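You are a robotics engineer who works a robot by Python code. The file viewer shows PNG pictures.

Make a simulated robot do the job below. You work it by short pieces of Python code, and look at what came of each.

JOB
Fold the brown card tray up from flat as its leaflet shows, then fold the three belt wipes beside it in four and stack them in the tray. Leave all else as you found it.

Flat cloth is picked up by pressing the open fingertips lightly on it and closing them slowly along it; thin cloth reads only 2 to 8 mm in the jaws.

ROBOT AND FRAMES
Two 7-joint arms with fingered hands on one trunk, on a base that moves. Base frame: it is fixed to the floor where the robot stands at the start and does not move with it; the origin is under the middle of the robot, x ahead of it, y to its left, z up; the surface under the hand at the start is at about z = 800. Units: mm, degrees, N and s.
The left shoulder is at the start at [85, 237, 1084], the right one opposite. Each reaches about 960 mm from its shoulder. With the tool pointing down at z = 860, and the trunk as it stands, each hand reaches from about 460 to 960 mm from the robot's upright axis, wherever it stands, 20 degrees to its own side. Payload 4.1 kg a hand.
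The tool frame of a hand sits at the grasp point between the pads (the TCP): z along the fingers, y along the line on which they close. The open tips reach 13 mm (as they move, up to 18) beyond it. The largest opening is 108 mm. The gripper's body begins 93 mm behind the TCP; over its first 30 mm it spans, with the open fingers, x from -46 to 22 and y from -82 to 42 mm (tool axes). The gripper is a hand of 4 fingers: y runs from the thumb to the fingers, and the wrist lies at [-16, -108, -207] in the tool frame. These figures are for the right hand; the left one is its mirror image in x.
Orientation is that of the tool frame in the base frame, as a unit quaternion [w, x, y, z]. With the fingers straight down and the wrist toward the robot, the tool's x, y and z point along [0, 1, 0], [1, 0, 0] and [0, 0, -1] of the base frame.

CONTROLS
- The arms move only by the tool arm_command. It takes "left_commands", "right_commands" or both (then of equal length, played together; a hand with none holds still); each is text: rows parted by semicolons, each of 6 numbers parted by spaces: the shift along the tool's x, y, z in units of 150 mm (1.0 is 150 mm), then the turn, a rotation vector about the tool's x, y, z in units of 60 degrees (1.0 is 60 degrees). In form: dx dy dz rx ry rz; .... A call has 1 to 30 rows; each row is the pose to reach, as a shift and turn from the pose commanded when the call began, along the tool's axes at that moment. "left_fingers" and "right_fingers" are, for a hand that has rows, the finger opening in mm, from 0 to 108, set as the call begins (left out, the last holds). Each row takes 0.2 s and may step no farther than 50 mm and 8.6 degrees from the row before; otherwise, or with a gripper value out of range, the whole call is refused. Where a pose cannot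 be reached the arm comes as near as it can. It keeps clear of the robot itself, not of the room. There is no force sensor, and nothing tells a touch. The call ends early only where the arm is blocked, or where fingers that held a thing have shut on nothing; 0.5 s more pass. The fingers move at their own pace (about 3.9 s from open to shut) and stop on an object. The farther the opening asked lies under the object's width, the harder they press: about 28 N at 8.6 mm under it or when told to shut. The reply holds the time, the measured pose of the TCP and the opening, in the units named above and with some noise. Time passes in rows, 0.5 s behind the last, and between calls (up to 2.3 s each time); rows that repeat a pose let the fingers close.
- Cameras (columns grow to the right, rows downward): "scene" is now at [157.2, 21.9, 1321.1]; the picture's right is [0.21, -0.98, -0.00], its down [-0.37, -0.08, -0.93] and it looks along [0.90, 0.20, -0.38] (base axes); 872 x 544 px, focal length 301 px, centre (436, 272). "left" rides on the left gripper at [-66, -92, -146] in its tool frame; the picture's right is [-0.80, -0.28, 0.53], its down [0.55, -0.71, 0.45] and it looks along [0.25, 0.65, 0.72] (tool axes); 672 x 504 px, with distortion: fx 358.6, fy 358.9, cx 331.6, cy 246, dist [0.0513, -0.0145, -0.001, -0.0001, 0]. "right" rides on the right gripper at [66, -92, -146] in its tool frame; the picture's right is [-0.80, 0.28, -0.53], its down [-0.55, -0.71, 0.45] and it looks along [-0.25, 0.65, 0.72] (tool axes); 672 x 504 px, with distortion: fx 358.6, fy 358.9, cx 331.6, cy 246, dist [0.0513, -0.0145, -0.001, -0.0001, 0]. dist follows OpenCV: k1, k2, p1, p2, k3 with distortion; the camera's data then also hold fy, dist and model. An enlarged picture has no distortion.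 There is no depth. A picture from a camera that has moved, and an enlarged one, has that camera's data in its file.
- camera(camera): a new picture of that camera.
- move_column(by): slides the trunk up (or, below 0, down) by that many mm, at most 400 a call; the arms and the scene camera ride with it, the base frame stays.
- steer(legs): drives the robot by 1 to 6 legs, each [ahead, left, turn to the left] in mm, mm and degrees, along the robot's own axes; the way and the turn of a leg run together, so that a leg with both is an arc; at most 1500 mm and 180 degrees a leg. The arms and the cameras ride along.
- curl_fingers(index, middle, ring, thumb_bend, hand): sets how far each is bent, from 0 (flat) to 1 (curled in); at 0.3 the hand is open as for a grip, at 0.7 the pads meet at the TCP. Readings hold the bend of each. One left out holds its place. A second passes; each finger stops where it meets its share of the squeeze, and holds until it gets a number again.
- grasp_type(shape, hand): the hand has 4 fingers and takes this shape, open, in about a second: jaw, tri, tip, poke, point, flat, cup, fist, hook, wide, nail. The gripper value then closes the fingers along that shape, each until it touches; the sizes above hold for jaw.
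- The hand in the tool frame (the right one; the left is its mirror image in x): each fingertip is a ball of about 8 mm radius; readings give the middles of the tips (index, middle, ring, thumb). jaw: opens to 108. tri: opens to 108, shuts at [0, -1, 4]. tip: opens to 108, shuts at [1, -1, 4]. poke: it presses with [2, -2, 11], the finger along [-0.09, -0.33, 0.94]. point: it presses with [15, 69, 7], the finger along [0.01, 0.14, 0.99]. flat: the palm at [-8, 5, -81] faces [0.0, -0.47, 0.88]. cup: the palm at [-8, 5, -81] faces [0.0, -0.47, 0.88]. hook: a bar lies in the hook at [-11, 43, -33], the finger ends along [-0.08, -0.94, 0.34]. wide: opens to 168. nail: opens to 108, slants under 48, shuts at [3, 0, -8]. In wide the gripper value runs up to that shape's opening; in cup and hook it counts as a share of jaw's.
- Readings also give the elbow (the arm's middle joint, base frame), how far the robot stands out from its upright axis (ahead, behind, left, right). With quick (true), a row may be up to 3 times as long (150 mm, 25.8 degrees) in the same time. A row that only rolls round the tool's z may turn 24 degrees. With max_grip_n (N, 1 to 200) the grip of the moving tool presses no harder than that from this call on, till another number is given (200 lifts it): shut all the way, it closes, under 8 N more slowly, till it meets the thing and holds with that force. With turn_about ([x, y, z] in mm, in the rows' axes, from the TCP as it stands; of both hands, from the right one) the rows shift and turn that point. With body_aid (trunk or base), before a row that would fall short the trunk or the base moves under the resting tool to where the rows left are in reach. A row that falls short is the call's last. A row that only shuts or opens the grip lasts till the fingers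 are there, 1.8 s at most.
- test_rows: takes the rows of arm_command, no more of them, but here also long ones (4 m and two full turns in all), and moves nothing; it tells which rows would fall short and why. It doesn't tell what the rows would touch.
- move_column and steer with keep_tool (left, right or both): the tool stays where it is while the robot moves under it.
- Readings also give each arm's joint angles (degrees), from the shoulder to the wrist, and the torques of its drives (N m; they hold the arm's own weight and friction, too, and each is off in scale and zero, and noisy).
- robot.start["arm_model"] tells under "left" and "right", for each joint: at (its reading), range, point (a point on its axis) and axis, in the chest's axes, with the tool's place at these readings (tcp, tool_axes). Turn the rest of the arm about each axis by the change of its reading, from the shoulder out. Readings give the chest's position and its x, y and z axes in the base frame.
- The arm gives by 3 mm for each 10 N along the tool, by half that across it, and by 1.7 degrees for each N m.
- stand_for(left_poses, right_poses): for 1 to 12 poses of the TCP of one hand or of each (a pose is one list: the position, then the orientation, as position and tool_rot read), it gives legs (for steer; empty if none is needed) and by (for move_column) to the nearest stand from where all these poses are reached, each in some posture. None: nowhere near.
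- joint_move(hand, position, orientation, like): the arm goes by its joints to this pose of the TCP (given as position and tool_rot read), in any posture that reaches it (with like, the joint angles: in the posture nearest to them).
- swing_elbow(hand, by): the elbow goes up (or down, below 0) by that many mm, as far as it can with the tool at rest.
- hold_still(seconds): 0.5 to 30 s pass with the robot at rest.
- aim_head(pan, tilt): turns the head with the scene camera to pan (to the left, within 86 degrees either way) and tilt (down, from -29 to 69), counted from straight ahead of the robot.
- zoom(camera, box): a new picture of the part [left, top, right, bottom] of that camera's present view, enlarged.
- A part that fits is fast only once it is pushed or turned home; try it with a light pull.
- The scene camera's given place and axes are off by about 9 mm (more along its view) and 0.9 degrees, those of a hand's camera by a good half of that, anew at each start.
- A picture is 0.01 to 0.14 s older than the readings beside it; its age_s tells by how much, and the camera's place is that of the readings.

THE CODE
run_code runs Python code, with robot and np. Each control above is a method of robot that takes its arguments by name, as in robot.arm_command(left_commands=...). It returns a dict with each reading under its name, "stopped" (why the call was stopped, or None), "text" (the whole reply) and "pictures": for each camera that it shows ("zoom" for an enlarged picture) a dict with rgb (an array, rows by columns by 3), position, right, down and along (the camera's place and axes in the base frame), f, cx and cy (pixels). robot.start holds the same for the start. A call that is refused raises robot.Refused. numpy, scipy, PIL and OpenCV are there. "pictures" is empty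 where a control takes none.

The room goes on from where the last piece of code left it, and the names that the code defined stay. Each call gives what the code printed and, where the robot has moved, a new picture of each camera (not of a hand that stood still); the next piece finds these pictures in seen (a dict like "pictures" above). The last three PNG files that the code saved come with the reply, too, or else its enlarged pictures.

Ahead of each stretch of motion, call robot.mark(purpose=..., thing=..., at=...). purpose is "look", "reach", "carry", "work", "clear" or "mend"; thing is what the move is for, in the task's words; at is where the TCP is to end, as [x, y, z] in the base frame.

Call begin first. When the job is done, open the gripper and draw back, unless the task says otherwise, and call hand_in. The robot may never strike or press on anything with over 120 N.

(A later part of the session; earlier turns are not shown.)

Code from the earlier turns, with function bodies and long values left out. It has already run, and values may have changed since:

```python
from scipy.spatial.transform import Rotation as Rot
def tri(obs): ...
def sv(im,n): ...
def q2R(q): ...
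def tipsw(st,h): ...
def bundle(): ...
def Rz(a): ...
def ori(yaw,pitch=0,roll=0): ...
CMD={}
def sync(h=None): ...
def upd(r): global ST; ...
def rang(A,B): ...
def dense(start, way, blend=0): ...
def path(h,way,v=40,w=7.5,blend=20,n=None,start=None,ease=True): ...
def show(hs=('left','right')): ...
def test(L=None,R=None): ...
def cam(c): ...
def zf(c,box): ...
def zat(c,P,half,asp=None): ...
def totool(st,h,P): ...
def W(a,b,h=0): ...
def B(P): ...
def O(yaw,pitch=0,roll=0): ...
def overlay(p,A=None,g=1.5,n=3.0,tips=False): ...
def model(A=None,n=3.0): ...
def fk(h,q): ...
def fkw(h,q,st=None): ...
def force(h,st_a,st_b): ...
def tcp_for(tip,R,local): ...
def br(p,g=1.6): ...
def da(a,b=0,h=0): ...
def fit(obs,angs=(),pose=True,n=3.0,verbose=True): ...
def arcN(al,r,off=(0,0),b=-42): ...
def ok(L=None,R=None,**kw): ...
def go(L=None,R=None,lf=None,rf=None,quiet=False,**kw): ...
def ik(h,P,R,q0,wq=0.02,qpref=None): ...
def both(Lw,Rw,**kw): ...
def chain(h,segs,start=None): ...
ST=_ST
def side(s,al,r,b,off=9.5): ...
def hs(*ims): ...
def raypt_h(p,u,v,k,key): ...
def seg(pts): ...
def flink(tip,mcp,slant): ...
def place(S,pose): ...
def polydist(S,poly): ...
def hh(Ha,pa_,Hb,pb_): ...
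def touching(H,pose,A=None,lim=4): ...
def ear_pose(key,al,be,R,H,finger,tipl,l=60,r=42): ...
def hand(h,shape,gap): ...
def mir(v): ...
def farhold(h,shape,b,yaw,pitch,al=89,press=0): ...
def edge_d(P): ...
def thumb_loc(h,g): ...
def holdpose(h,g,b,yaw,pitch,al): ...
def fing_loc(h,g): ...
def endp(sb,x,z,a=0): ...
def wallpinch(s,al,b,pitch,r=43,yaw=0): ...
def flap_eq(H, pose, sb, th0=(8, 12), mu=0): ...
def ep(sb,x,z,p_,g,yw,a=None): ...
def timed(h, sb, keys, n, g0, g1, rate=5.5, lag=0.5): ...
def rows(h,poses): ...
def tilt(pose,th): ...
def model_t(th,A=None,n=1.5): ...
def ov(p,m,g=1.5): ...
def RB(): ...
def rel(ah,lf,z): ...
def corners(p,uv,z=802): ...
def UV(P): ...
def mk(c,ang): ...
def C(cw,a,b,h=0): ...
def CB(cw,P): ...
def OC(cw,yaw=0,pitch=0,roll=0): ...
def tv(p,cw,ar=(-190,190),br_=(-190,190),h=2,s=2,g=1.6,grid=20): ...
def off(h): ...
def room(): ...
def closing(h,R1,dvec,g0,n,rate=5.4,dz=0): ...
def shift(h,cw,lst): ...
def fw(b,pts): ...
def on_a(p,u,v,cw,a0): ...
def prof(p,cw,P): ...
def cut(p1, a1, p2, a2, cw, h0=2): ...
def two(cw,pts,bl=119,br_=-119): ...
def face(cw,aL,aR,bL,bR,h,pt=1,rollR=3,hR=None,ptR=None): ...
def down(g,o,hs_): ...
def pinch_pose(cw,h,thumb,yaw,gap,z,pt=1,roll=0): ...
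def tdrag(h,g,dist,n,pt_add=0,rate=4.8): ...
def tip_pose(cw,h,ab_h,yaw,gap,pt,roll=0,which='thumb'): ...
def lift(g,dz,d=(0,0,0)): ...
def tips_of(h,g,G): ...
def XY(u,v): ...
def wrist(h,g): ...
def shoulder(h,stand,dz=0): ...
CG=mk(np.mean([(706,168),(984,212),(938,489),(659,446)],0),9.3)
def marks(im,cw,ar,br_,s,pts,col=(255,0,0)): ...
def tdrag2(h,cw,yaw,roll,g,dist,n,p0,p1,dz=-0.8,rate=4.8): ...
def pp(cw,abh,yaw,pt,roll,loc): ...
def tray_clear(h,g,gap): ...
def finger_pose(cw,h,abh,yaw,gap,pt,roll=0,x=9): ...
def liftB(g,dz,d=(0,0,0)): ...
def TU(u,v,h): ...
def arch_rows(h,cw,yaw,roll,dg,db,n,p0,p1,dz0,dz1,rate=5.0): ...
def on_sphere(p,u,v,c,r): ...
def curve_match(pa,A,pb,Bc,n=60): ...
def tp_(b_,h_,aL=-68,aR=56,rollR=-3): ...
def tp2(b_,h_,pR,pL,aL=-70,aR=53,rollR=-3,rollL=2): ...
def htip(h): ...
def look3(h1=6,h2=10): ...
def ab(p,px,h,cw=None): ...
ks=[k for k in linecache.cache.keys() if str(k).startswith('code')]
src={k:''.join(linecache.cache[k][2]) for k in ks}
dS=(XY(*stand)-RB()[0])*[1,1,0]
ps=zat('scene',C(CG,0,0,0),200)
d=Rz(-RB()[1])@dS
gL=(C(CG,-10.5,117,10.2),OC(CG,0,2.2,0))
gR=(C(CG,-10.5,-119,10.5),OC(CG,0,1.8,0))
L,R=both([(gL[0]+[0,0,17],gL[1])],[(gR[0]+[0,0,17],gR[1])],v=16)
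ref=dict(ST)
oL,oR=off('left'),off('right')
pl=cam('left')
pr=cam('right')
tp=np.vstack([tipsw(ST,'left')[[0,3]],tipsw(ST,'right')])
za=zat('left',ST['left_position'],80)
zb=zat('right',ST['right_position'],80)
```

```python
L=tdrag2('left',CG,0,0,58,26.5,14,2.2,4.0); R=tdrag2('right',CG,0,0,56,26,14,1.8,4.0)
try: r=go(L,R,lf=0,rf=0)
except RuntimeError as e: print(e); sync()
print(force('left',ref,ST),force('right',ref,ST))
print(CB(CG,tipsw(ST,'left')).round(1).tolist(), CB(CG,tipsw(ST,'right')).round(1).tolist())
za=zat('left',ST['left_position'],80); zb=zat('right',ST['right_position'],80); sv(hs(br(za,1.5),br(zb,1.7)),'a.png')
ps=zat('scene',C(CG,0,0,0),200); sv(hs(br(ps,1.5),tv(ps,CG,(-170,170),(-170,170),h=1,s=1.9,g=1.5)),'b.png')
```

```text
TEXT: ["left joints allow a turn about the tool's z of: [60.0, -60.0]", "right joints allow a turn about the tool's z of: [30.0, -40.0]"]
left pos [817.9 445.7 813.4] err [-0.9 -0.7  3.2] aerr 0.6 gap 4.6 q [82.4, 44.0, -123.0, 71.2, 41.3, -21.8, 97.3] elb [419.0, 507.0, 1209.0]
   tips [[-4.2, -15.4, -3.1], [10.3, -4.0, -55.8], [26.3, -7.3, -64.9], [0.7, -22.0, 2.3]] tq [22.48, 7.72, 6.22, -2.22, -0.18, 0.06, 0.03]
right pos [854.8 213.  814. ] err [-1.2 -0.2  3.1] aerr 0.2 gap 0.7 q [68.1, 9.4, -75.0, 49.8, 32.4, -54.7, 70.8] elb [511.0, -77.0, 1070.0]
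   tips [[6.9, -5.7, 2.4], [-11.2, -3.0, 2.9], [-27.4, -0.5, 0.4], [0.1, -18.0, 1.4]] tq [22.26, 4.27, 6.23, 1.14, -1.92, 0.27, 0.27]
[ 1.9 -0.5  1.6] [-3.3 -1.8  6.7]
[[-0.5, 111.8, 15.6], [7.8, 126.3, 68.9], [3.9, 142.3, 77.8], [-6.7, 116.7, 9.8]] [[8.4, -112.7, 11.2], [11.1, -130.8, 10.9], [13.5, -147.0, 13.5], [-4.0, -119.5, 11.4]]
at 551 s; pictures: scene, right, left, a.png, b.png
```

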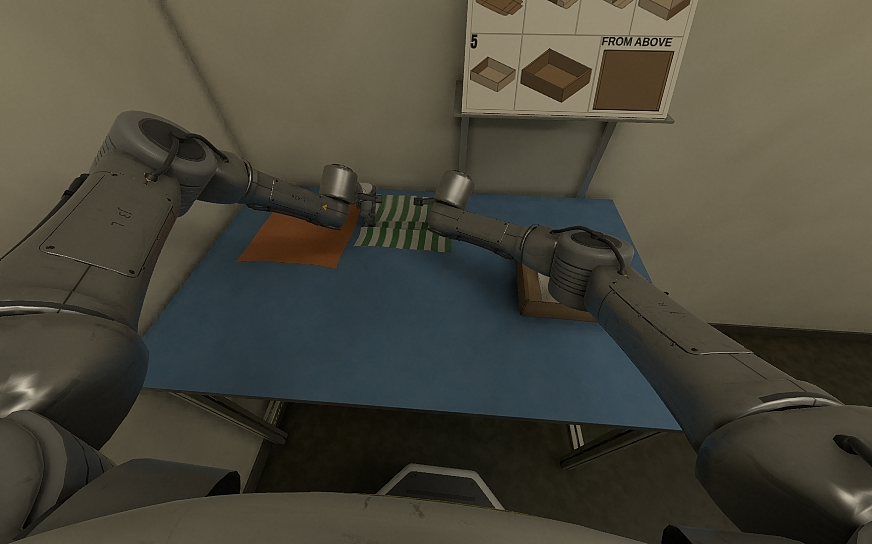

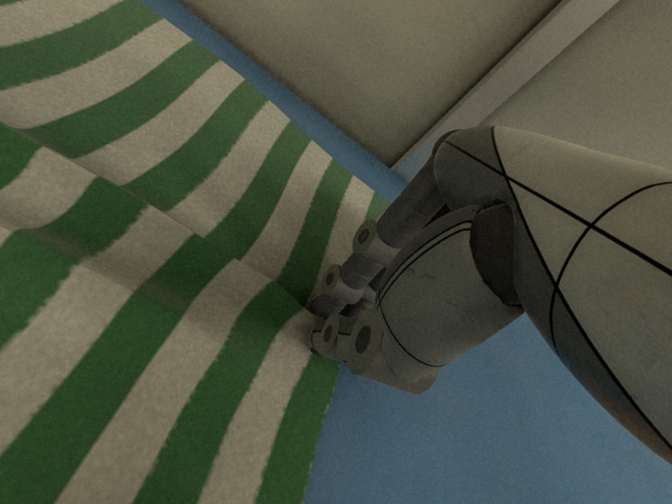

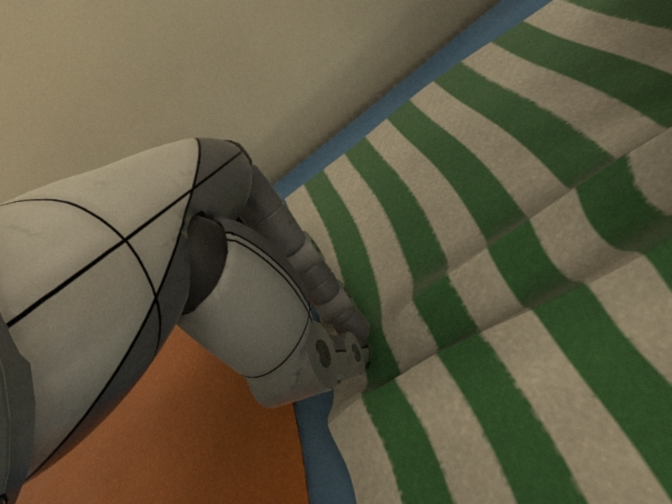

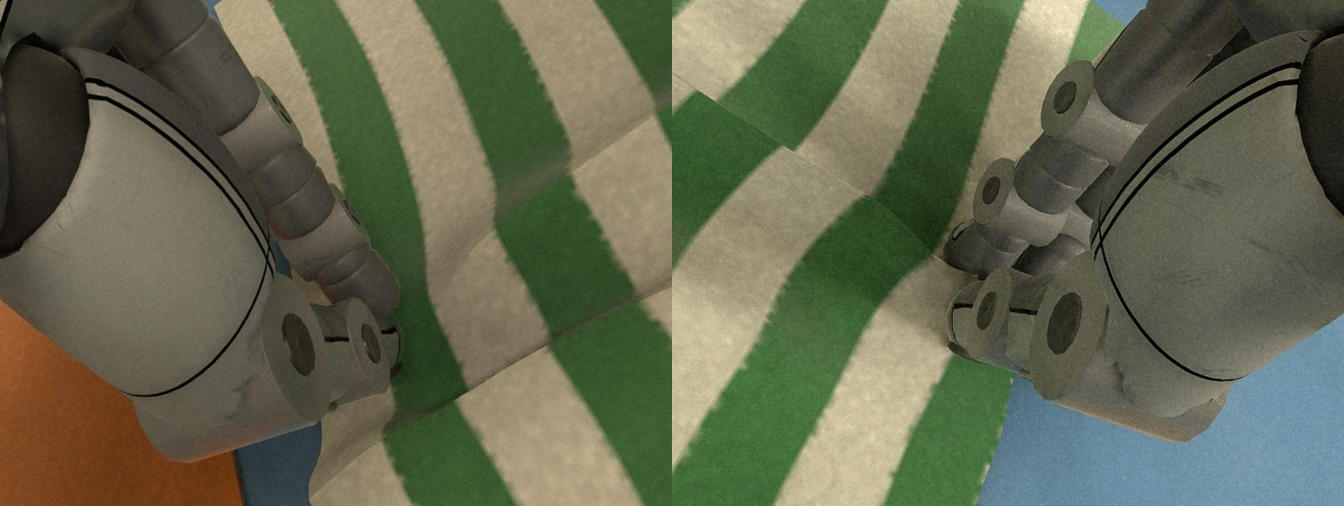

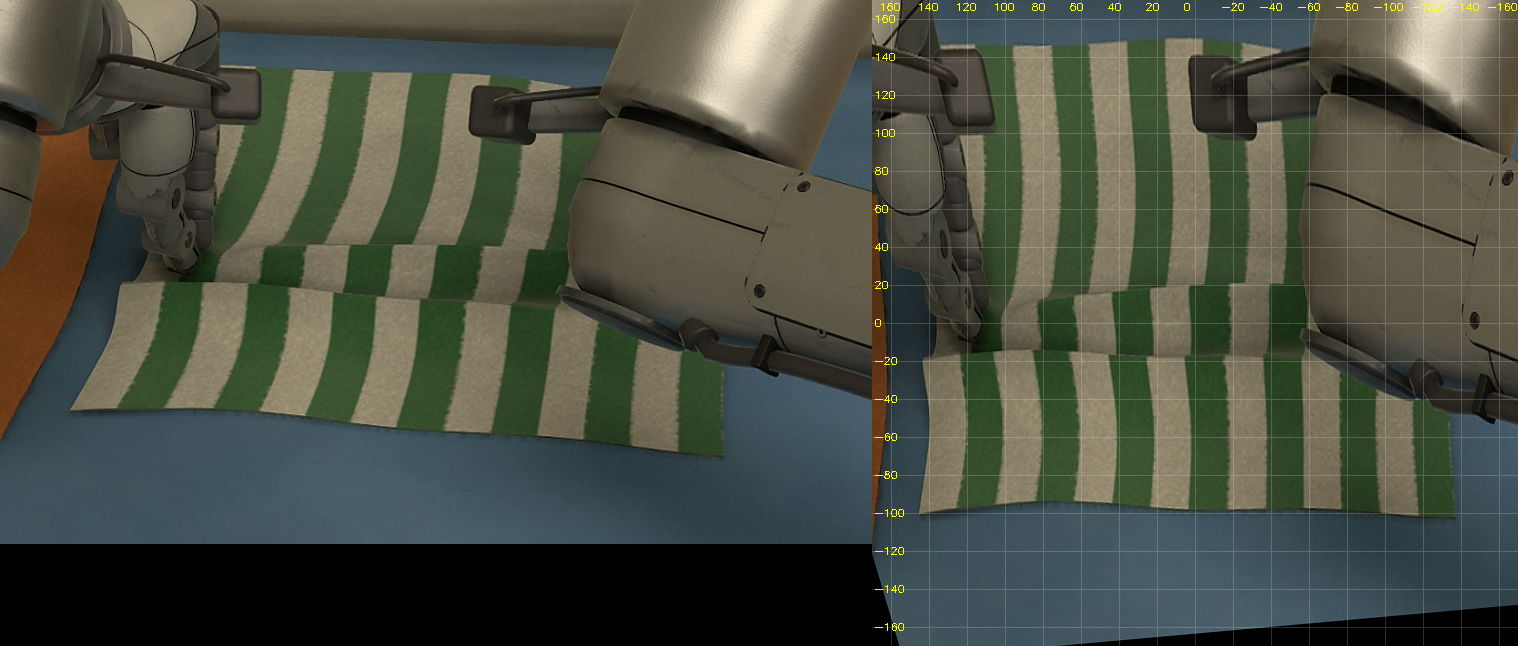

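```python
za=zat('left',tipsw(ST,'left')[3],42); zb=zat('right',tipsw(ST,'right')[3],42); zc=zat('scene',tipsw(ST,'left')[3],60)
sv(hs(br(za,1.7),br(zb,1.9)),'a.png'); sv(br(zc,1.9),'b.png')
pl=cam('left'); pr=cam('right')
sv(hs(*[tv(p,CG,(-170,170),(-170,170),h=1,s=2.2,g=1.5) for p in (pl,pr)]),'c.png')
print(ST['left_bend'],ST['right_bend'])
```

```text
[0.76, 0.96, 0.98, 0.56] [0.72, 0.73, 0.72, 0.6]
at 551 s; pictures: a.png, b.png, c.png
```

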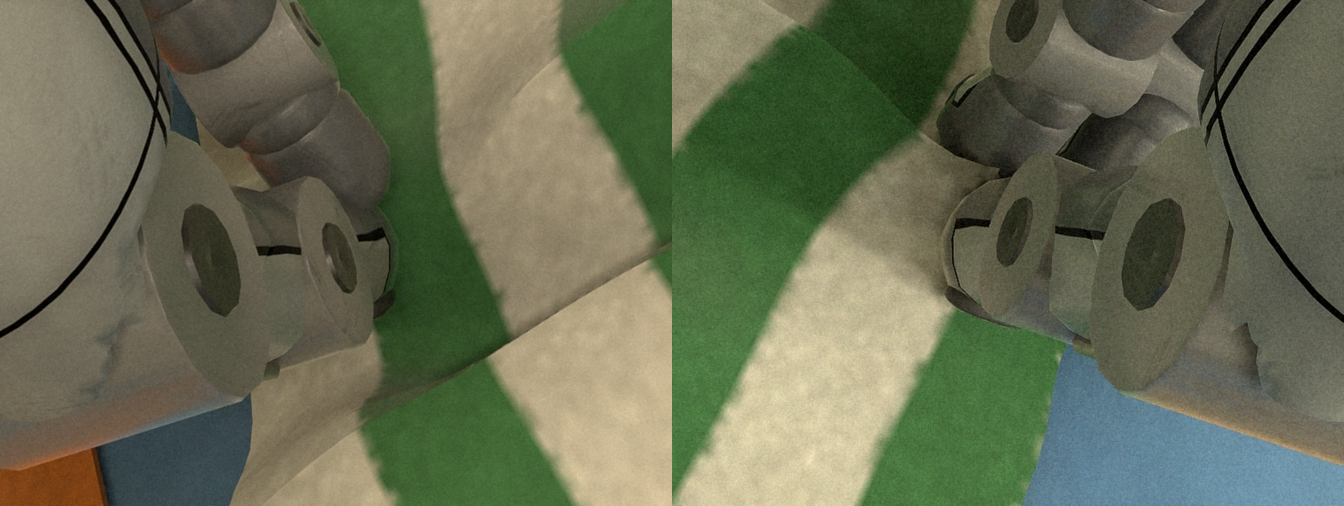

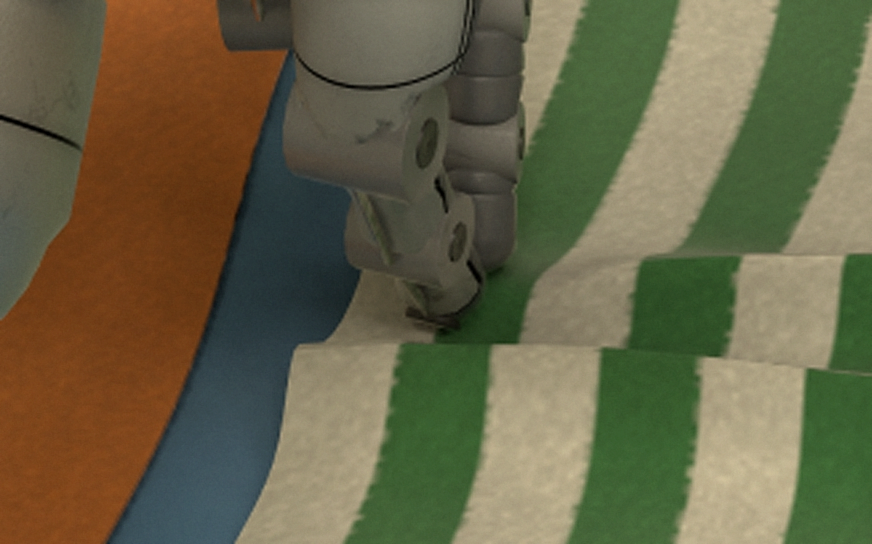

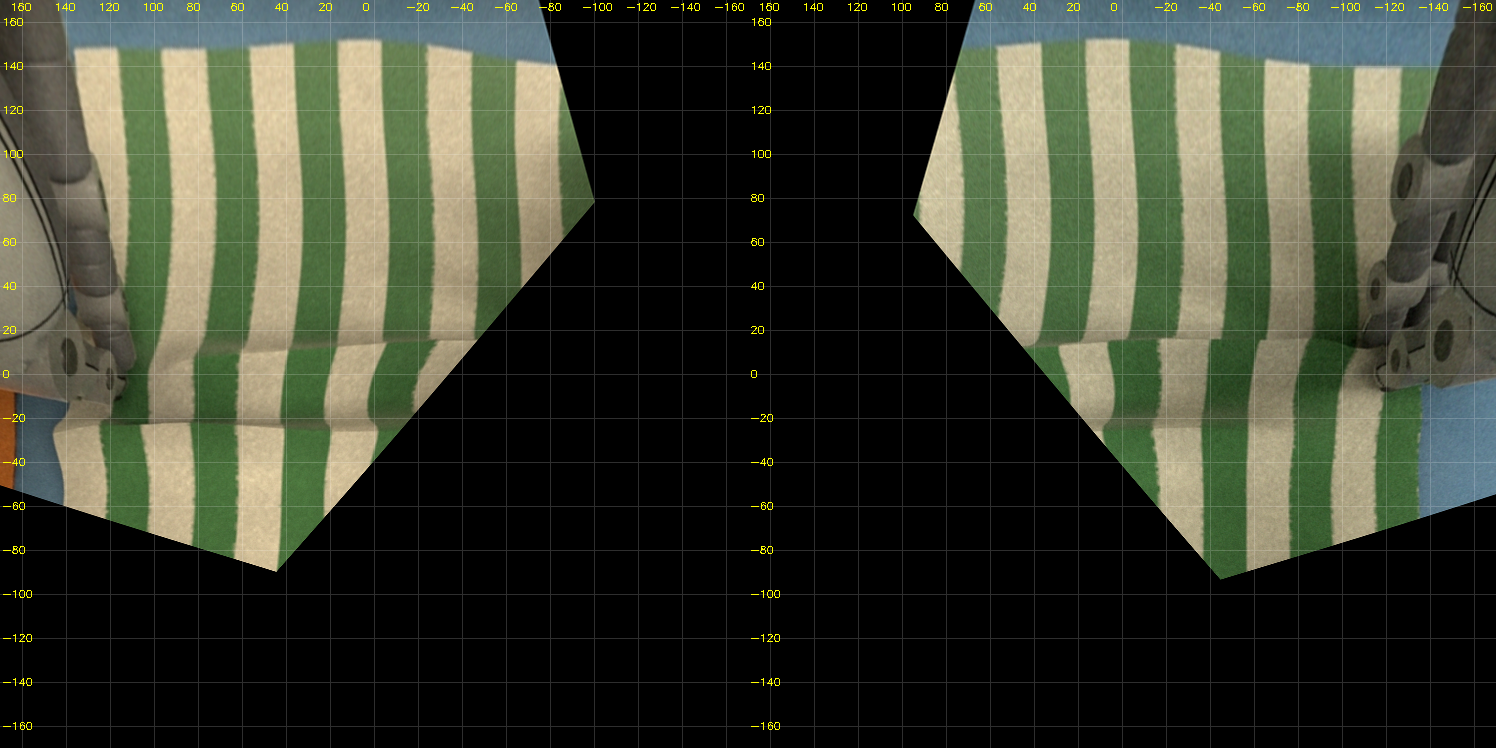

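```python
robot.mark(purpose='mend',thing='green striped belt wipe',at=[float(x) for x in (CMD['left'][0]+[0,0,36]).round()])
P0,R0=CMD['left']; g1=(C(CG,8,117,48),OC(CG,0,1.5,0))
L=[(P0+[0,0,5],R0),(P0+[0,0,13],R0)]+path('left',[g1],start=(P0+[0,0,13],R0),v=7,n=7)
Rr=shift('right',CG,[(0,0,2),(0,0,5),(0,0,7),(0,0,8)])
r=go(L,Rr,lf=56)
za=zat('left',C(CG,0,110,10),90); zb=zat('right',ST['right_position'],70); zc=zat('scene',C(CG,0,60,10),130)
sv(hs(br(za,1.6),br(zb,1.8)),'a.png'); sv(br(zc,1.7),'b.png')
pl=cam('left'); pr=cam('right')
sv(hs(*[tv(p,CG,(-170,170),(-170,170),h=1,s=2.2,g=1.5) for p in (pl,pr)]),'c.png')
```

```text
TEXT: ["left joints allow a turn about the tool's z of: [80.0, -80.0]", "right joints allow a turn about the tool's z of: [30.0, -40.0]"]
left pos [811.  445.1 847.9] err [ 0.3 -0.4 -0.1] aerr 0.4 gap 57.0 q [84.6, 47.7, -119.4, 79.8, 39.2, -33.9, 104.6] elb [410.0, 521.0, 1232.0]
   tips [[0.3, 34.9, 4.1], [10.5, -4.2, -50.5], [26.9, -7.7, -60.4], [3.3, -36.3, 3.1]] tq [25.47, 8.33, 7.47, -2.34, -0.57, -0.11, 0.04]
right pos [856.5 213.8 818.6] err [ 0.5  0.6 -0.3] aerr 0.1 gap 0.0 q [68.2, 10.1, -74.6, 51.3, 31.9, -55.6, 71.2] elb [513.0, -80.0, 1072.0]
   tips [[6.9, -3.3, 2.2], [-11.2, -3.0, 2.9], [-27.4, -0.5, 0.4], [-0.4, -16.1, 2.2]] tq [24.81, 4.0, 7.74, 1.85, -2.26, 0.12, 0.28]
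at 553 s; pictures: scene, right, left, a.png, b.png, c.png
```

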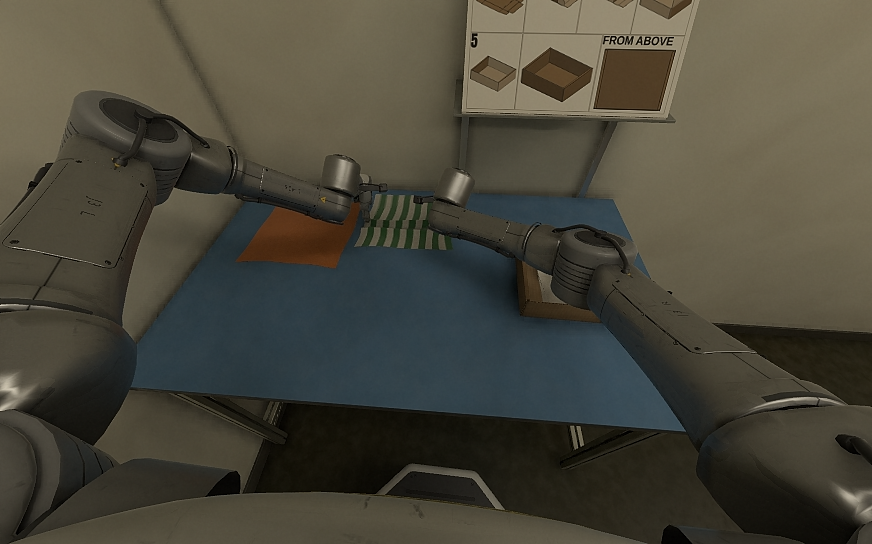

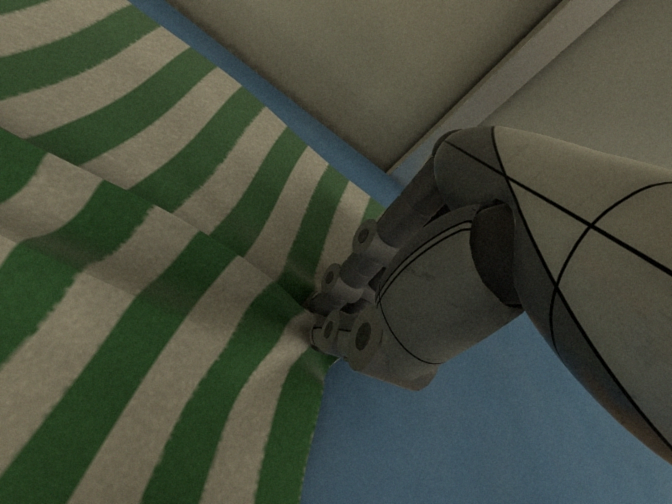

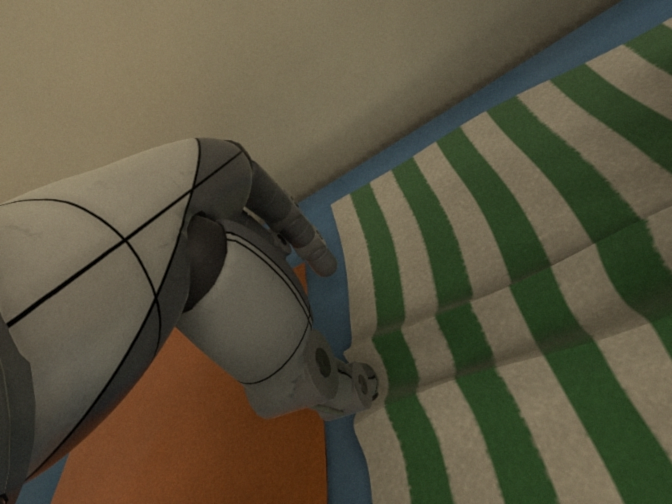

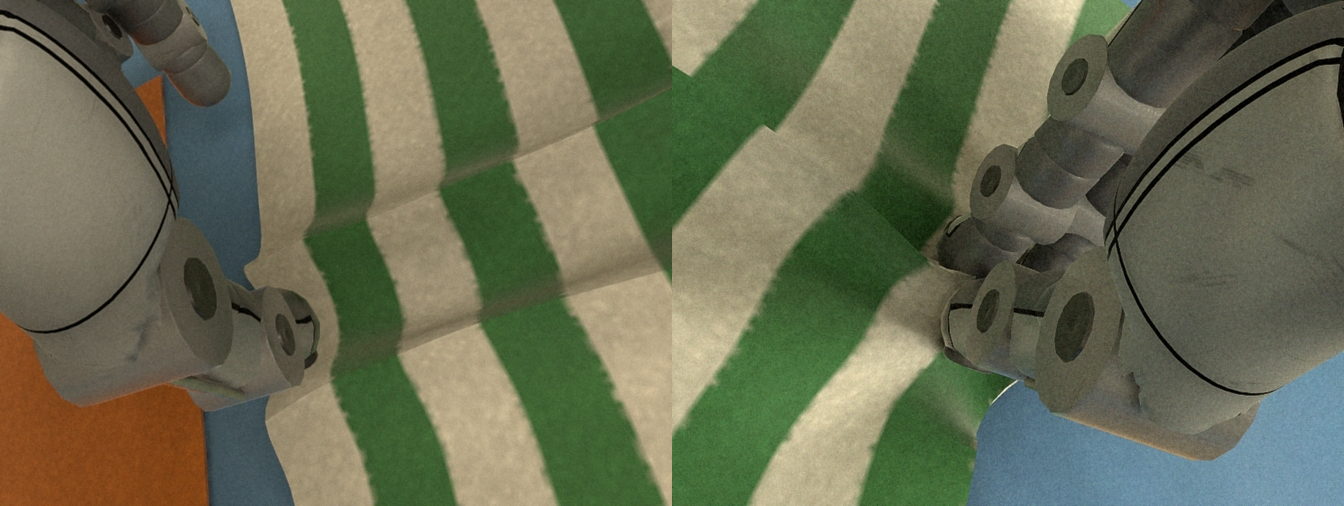

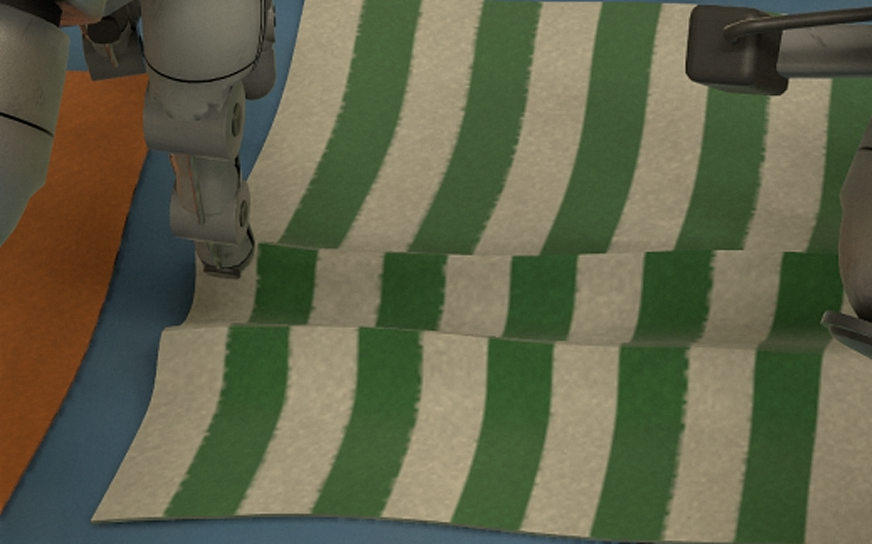

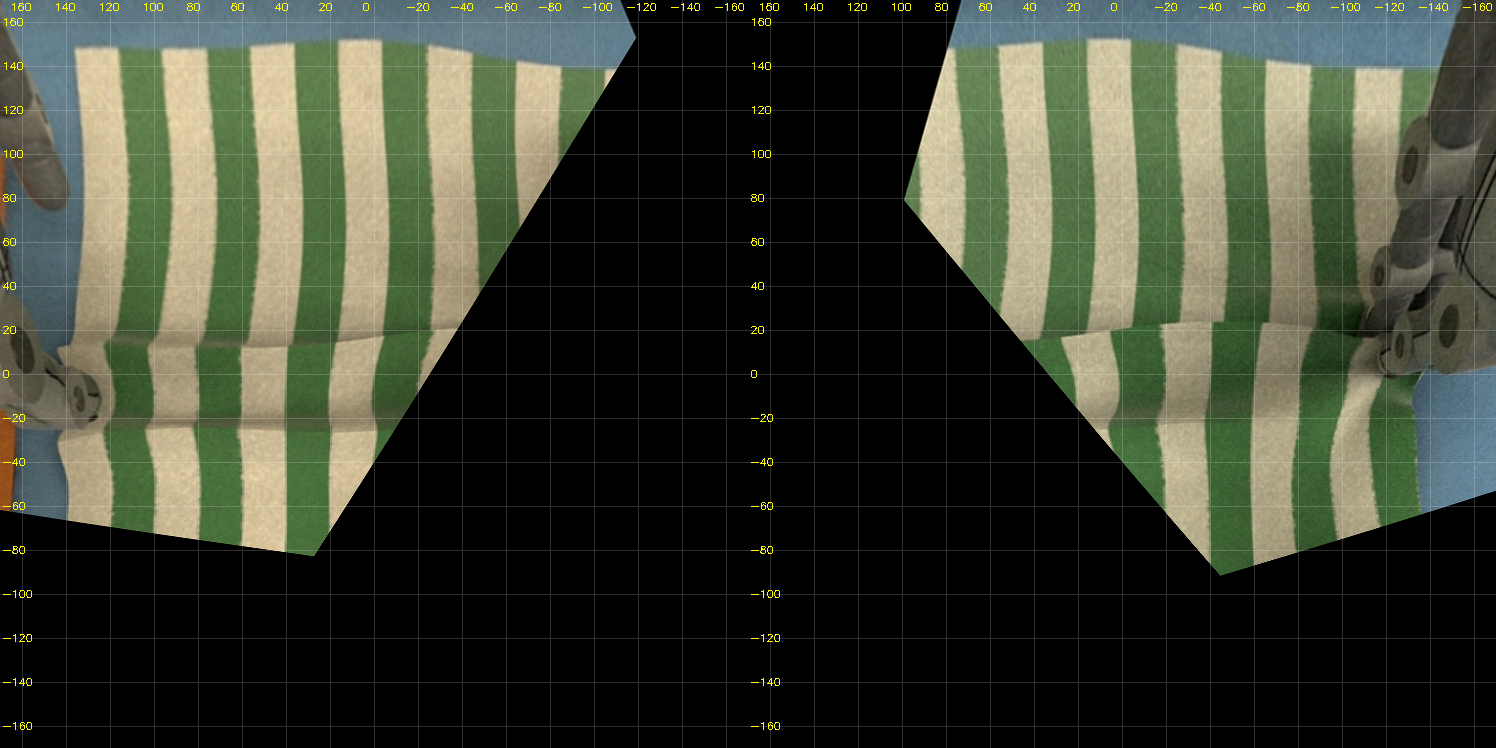

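```python
for (p1,x1,p2,x2) in ((za,(372,218),zc,(317,251)),(za,(440,188),zc,(383,253)),(za,(400,350),zc,(289,327))):
    print(CB(CG,tri([(p1,*x1),(p2,*x2)])[0] if isinstance(tri([(p1,*x1),(p2,*x2)]),tuple) else tri([(p1,*x1),(p2,*x2)])).round(1))
```

```text
[[ 6.  98.5 11.3]]
[[ 6.7 78.6 11.4]]
[[-28.1  99.8  11.4]]
at 553 s; pictures: none, as the robot has not moved
```

```python
ref=dict(ST); oL=off('left')*[1,1,0]
gL=(C(CG,5,117,13.0),OC(CG,0,2.0,0))
robot.mark(purpose='reach',thing='green striped belt wipe',at=[float(x) for x in gL[0].round()])
r=go(L=down(gL,oL,(44,39,34,29,24,19,15,13.0)),lf=30,quiet=True)
print(force('left',ref,ST),off('left').round(1),ST['left_finger_gap'],ST['left_fingertips'],CB(CG,tipsw(ST,'left')).round(1).tolist())
za0=zat('left',ST['left_position'],60); zc0=zat('scene',C(CG,0,110,10),70)
sv(hs(br(za0,1.6),br(zc0,1.7)),'a.png')
```

```text
TEXT: ["left joints allow a turn about the tool's z of: [80.0, -60.0]"]
[-0.7 -0.7  5. ] [-0.1 -0.4  2.4] 31.7 [[0.3, 22.9, 3.1], [9.1, -3.9, -50.7], [26.9, -7.7, -60.4], [1.8, -22.8, 2.9]] [[27.4, 121.0, 14.5], [-5.5, 125.1, 65.4], [-13.0, 142.1, 74.5], [-17.8, 115.2, 10.3]]
at 556 s; pictures: scene, left, a.png
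```

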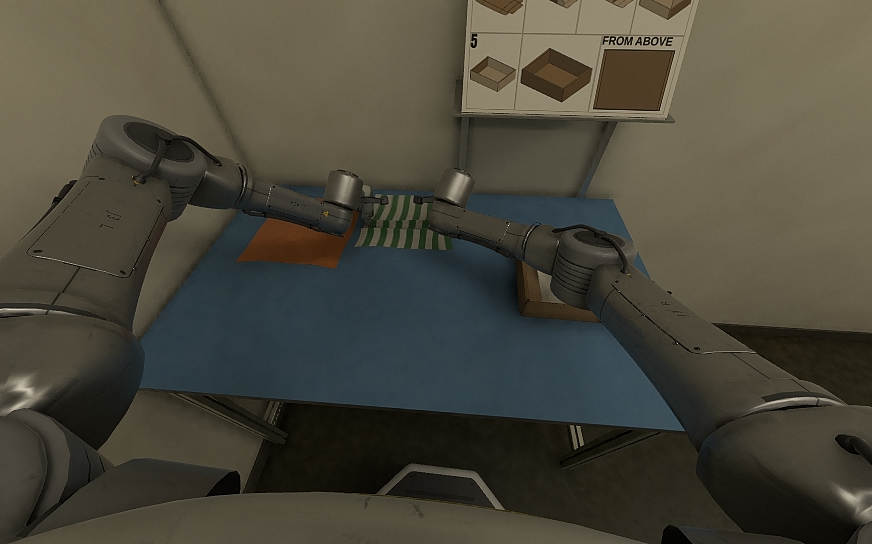

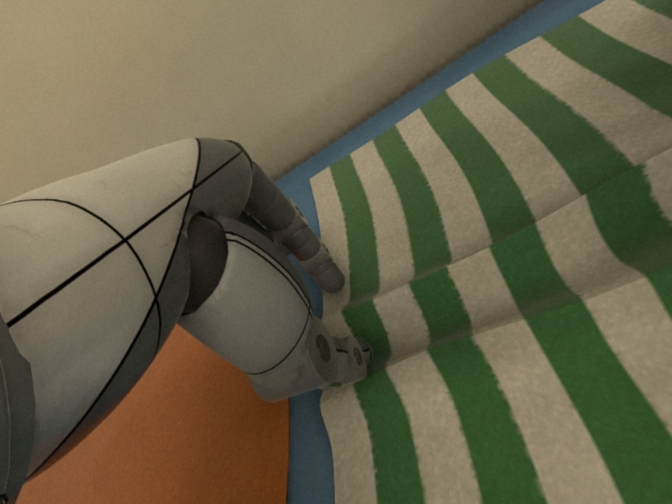

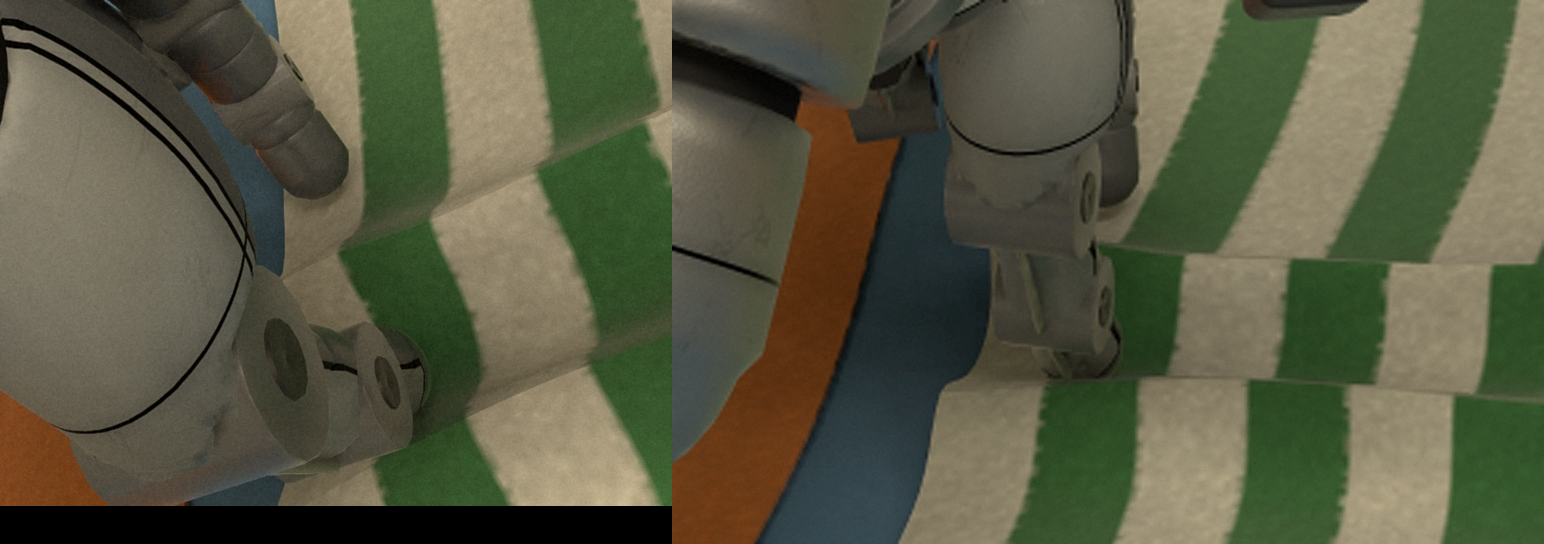

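```python
show(['left']); print(ST['text'])
print(Rot.from_matrix(CMD['left'][1].T@q2R(ST['left_tool_rot'])).as_rotvec(degrees=True))
print([ (j['range']) for j in robot.start['arm_model']['left']['joints']] if 'joints' in robot.start['arm_model']['left'] else robot.start['arm_model']['left'])
```

```text
left pos [807.4 445.  815.4] err [-0.1 -0.4  2.4] aerr 0.6 gap 31.7 q [80.8, 46.0, -118.8, 76.8, 34.8, -32.9, 107.7] elb [411.0, 519.0, 1205.0]
   tips [[0.3, 22.9, 3.1], [9.1, -3.9, -50.7], [26.9, -7.7, -60.4], [1.8, -22.8, 2.9]] tq [22.44, 7.52, 5.57, -1.92, -0.19, -0.14, -0.06]
time: 555.6
left_position: [807.4, 445.0, 815.4]
left_tool_rot: [0.032, 0.584, 0.81, 0.036]
left_finger_gap: 31.7
left_shape: tip
left_bend: [0.59, 0.93, 0.95, 0.59]
left_fingertips: [[0.3, 22.9, 3.1], [9.1, -3.9, -50.7], [26.9, -7.7, -60.4], [1.8, -22.8, 2.9]]
left_joint angles: [80.8, 46.0, -118.8, 76.8, 34.8, -32.9, 107.7]
left_joint torques: [22.44, 7.52, 5.57, -1.92, -0.19, -0.14, -0.06]
left_elbow: [411.0, 519.0, 1205.0]
right_position: [856.1, 213.6, 818.8]
right_tool_rot: [0.022, 0.647, 0.762, 0.027]
right_finger_gap: 0.0
right_shape: jaw
right_bend: [0.72, 0.72, 0.72, 0.62]
right_fingertips: [[6.9, -3.3, 2.2], [-11.2, -3.0, 2.9], [-27.4, -0.5, 0.4], [-0.4, -16.1, 2.2]]
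right_joint angles: [68.2, 10.0, -74.6, 51.0, 31.9, -55.5, 71.1]
right_joint torques: [25.3, 4.13, 7.63, 1.86, -2.1, 0.24, 0.14]
right_elbow: [513.0, -80.0, 1072.0]
left joints allow a turn about the tool's z of: [80.0, -60.0]
trunk travel left (down, up): [-714.0, 226.0]
robot x, y, heading: [45.7, 49.6, 8.6]
stands out: [870.0, 290.0, 490.0, 310.0]
chest position: [50.5, 51.6, 1207.6]
chest axes: [[0.9882, 0.1534, -0.0046], [-0.1534, 0.9882, -0.0009], [0.0044, 0.0016, 1.0]]
head pan, tilt: [4.9, 49.9]
[ 0.48077048 -0.25735454  0.17882326]
{'at': [43.62, 52.38, -26.98, 125.03, 45.92, -99.4, 55.08], 'range': [[-66.0, 170.0], [-23.0, 147.0], [-147.0, 147.0], [2.0, 144.0], [-164.0, 164.0], [-115.0, 115.0], [-172.0, 172.0]], 'point': [[65.9, 166.1, 0.5], [80.9, 237.9, 6.3], [145.8, 321.2, -38.9], [323.3, 500.4, -134.8], [389.9, 425.0, -89.7], [511.1, 280.6, 48.6], [544.4, 280.7, 4.8]], 'axis': [[0.0011, -0.9554, -0.2952], [0.7215, -0.2036, 0.6619], [-0.5653, -0.7252, 0.3931], [0.0291, -0.4937, -0.8691], [-0.3506, 0.8092, -0.4714], [-0.6522, -0.5722, -0.4972], [-0.6058, -0.0008, 0.7956]], 'slides': [False, False, False, False, False, False, False], 'tcp': [620.4, 264.6, -157.9], 'tool_axes': [[-0.0004, 1.0, 0.0008], [1.0, 0.0004, 0.005], [0.005, 0.0008, -1.0]]}
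at 556 s; pictures: none, as the robot has not moved
```

```python
R0=np.array([[0,1,0],[1,0,0],[0,0,-1.]])
print([k for k in ks if 'P0' in src[k]][:10])
print(np.round(OC(CG,0,4,0)-CMD['right'][1],3).max())
gL=(C(CG,5,117,12.8),OC(CG,6,2.0,0))
r=go(L=[((CMD['left'][0]+gL[0])/2,OC(CG,7.5,4,0)),gL],quiet=True)
print(force('left',ref,ST),off('left').round(1),ST['left_finger_gap'],ST['left_fingertips'],CB(CG,tipsw(ST,'left')).round(1).tolist())
```

```text
['code10', 'code85']
0.0
TEXT: ["left joints allow a turn about the tool's z of: [60.0, -60.0]"]
[-2.5 -1.6  5. ] [ 0.7 -1.1  1.6] 30.4 [[0.3, 22.9, 3.1], [9.1, -3.9, -50.7], [26.9, -7.7, -60.4], [1.8, -22.8, 2.9]] [[28.4, 118.5, 12.1], [-1.0, 124.3, 64.9], [-7.0, 141.6, 74.5], [-17.2, 115.2, 10.7]]
at 556 s; pictures: scene, left
```

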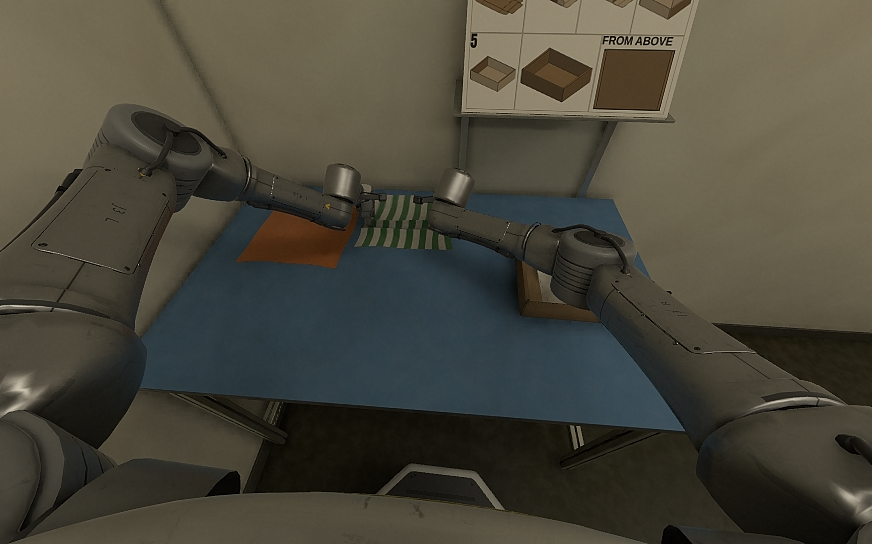

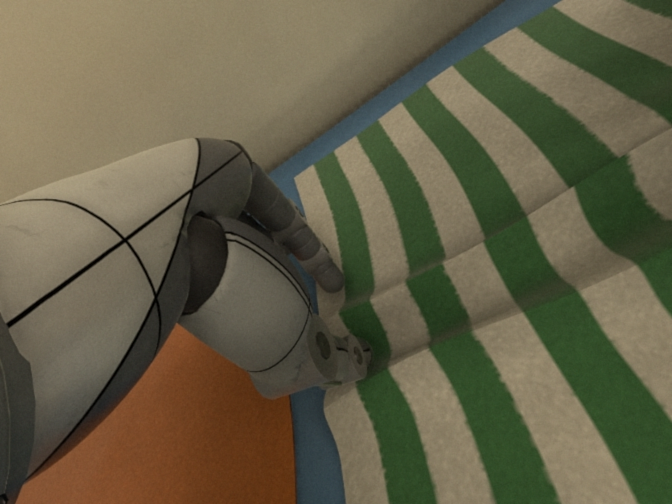

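```python
gL=(C(CG,5,117,12.8),OC(CG,6,0.7,0))
try: r=go(L=[gL]*8,lf=0)
except RuntimeError as e: print(e); sync('left')
t=np.array(ST['left_fingertips']); print(np.linalg.norm(t[0]-t[3]),force('left',ref,ST),CB(CG,tipsw(ST,'left')).round(1).tolist())
za0=zat('left',ST['left_position'],60); zc0=zat('scene',C(CG,0,110,10),70)
sv(hs(br(za0,1.6),br(zc0,1.7)),'a.png')
```

```text
TEXT: ["left joints allow a turn about the tool's z of: [60.0, -60.0]"]
left pos [808.5 445.2 813.4] err [0.7 0.2 0.6] aerr 0.3 gap 2.8 q [83.9, 44.1, -123.1, 74.5, 46.5, -27.4, 98.3] elb [421.0, 506.0, 1219.0]
   tips [[-2.0, 0.5, 2.4], [9.2, -3.4, -56.4], [26.8, -6.9, -64.2], [0.6, -14.0, 1.5]] tq [24.51, 7.9, 6.48, -2.07, -0.42, 0.1, 0.08]
14.758726232300672 [-1.2  0.5  2.7] [[6.5, 115.1, 11.0], [0.4, 125.9, 69.7], [-5.0, 143.0, 77.4], [-8.2, 116.2, 11.7]]
at 559 s; pictures: scene, left, a.png
```

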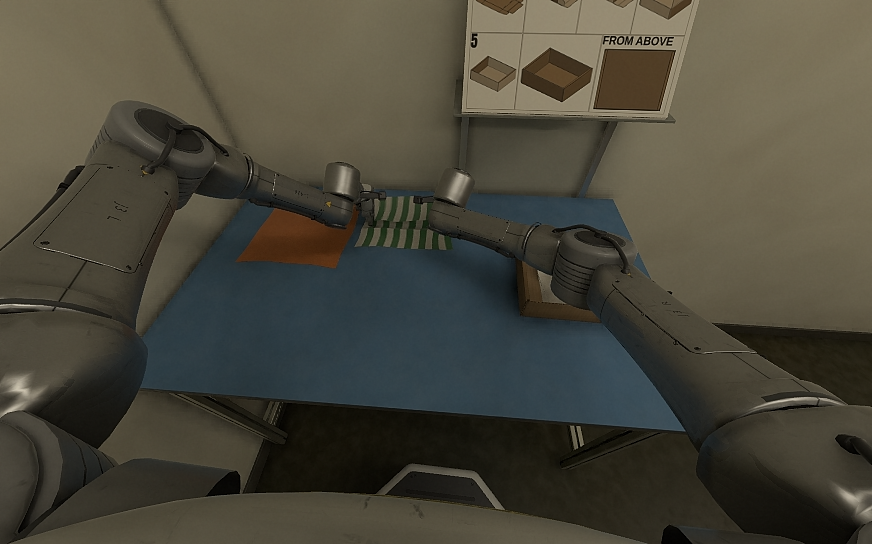

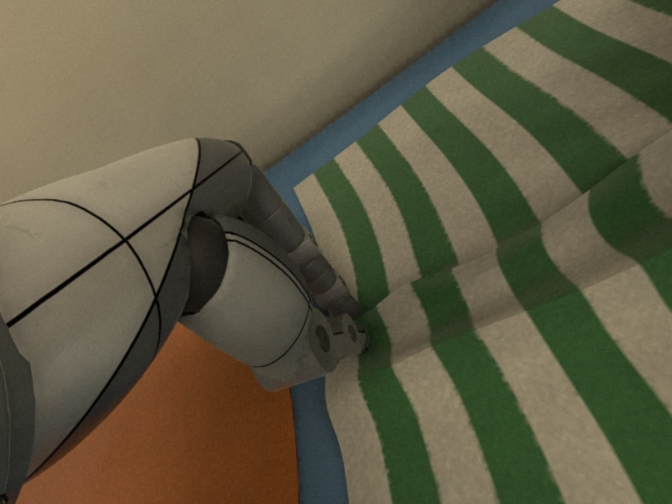

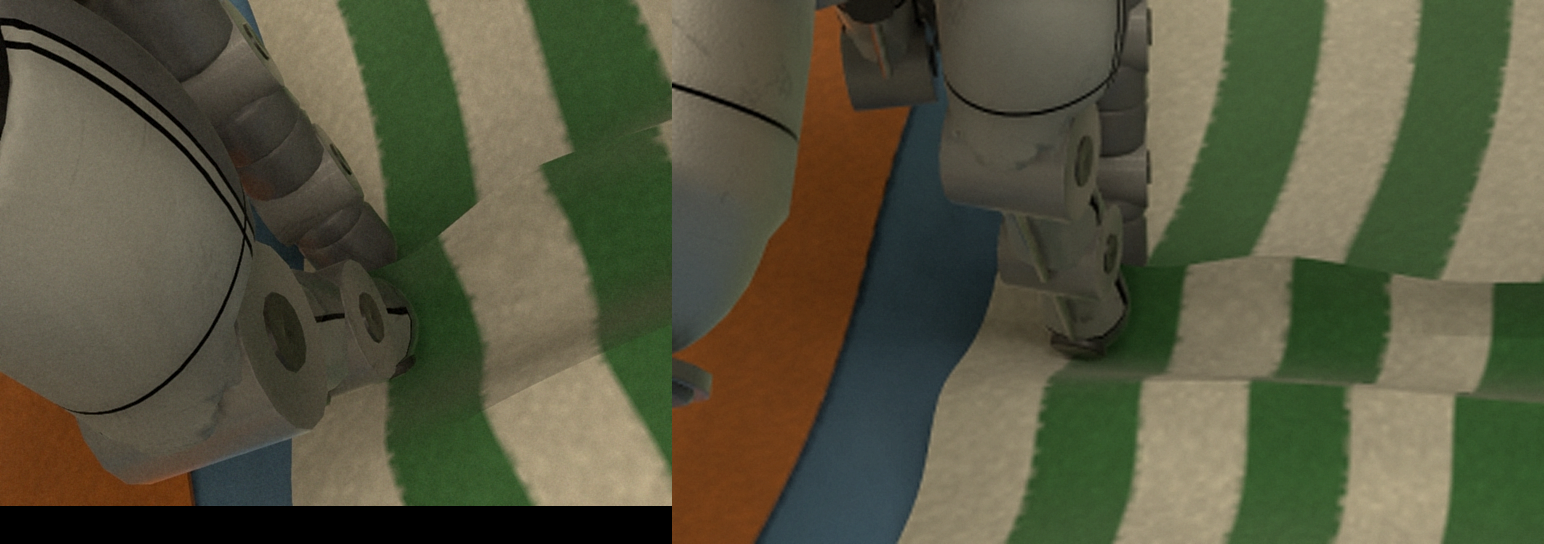

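```python
CW3=mk(TU(275,565,0)[:2],9.2)
pL=np.array([-0.7,-6.7,2.0]); pR=np.array([-1.0,-9.5,2.3])
def pair(cw,a_,b_,h_,pt,half=118.5,yl=0): return pp(cw,(a_,b_+half,h_),yl,pt,0,pL),pp(cw,(a_,b_-half,h_),0,pt,0,pR)
print(CB(CG,CMD['left'][0]+CMD['left'][1]@pL).round(1),CB(CG,CMD['right'][0]+CMD['right'][1]@pR).round(1))
Wu=[pair(CG,-6,0,55,2,117.5,3),pair(CG,-50,-8,130,0),pair(CG,-170,-45,172,-6),pair(CW3,-112,0,168,-14)]
Wd=[pair(CW3,-96,0,148,-13),pair(CW3,-26,0,93,-9),pair(CW3,38,0,31,-7),pair(CW3,54,0,14,-8)]
L,R=both([w[0] for w in Wu],[w[1] for w in Wu],v=28,w=5,blend=40)
L2=path('left',[w[0] for w in Wd],start=L[-1],v=20,blend=15); R2=path('right',[w[1] for w in Wd],start=R[-1],v=20,blend=15,n=len(L2))
print(len(L),len(L2),len(R2),ok(L,R),ok(L+L2,R+R2))
print([round(float(np.linalg.norm(a[0]+a[1]@pL-b[0]-b[1]@pR))) for a,b in zip(L+L2,R+R2)])
print([min(tray_clear('right',a,0).values()) for a in R+R2])
```

```text
[[ -1.6 115.6  10.7]] [[   5.8 -120.5   15.9]]
18 13 13 (False, ['left hand would fall short: row 18 (row 18: joint 3, 4 at its end (1 is at the shoulder); short by 8.0 mm and 0.0 degrees; another posture of the arm reaches the last pose; with body_aid the robot looks for a place from which the rows are in reach)']) (False, ['left hand would fall short: row 17 (row 17: joint 3, 4 at its end (1 is at the shoulder); short by 8.0 mm and 0.0 degrees; another posture of the arm reaches the last pose; with body_aid the robot looks for a place from which the rows are in reach)'])
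[236, 236, 236, 236, 237, 238, 238, 238, 238, 237, 237, 237, 237, 237, 237, 237, 237, 237, 237, 237, 237, 237, 237, 237, 237, 237, 237, 237, 237, 237, 237]
[21, 45, 69, 91, 111, 125, 135, 143, 147, 145, 142, 136, 131, 125, 120, 115, 112, 111, 103, 91, 81, 73, 66, 60, 55, 52, 48, 35, 22, 8, 2]
at 559 s; pictures: scene
```

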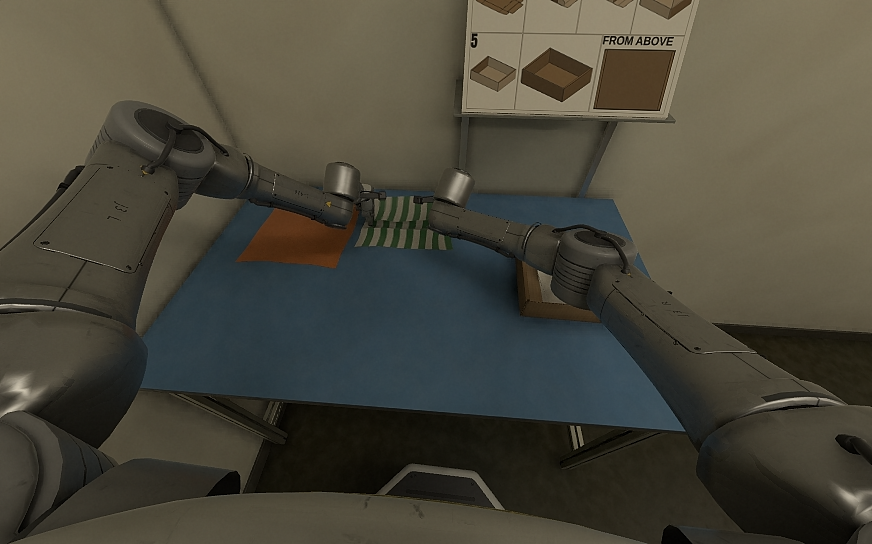

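```python
Wu=[pair(CG,-6,0,55,2,117.5,3),pair(CG,-50,-8,130,0),pair(CG,-160,-35,170,-3),pair(CW3,-47,30,170,-6)]
L,R=both([w[0] for w in Wu],[w[1] for w in Wu],v=28,w=5,blend=40)
robot.mark(purpose='carry',thing='green striped belt wipe',at=[float(x) for x in R[-1][0].round()])
r=go(L,R); room()
z=zat('scene',C(CW3,-47,30,90),190); sv(br(z,1.5),'b.png')
za=zat('left',C(CW3,-47,100,100),130); zb=zat('right',C(CW3,-47,-40,100),130); sv(hs(br(za,1.5),br(zb,1.7)),'a.png')
```

```text
TEXT: ["left joints allow a turn about the tool's z of: [50.0, -130.0]", "right joints allow a turn about the tool's z of: [70.0, -260.0]"]
left pos [536.5 334.2 970.9] err [ 0.3  0.2 -0.4] aerr 0.2 gap 0.0 q [105.2, 70.6, -124.6, 140.5, 40.9, -56.2, 109.6] elb [301.0, 591.0, 1366.0]
   tips [[-2.0, 0.5, 2.4], [9.0, -3.1, -62.6], [27.7, -4.2, -72.2], [0.8, -13.2, 2.8]] tq [16.97, 2.48, 7.85, 1.09, -1.08, -0.13, -0.05]
right pos [577.   99.9 971.2] err [ 0.1 -0.9 -0.1] aerr 0.4 gap 0.0 q [66.1, 38.6, -67.9, 131.8, 45.2, -103.0, 97.1] elb [529.0, -264.0, 1122.0]
   tips [[7.0, -2.5, 2.3], [-11.2, -3.0, 2.9], [-27.4, -0.5, 0.4], [0.1, -14.3, 1.6]] tq [19.19, 4.48, 10.43, 1.97, -2.4, -0.18, 0.19]
elbows [[50.0, 1009.0], [126.0, 127.0]] 1366.0 1122.0 stands out [590.0, 290.0, 580.0, 450.0]
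at 563 s; pictures: scene, right, left, b.png, a.png
```

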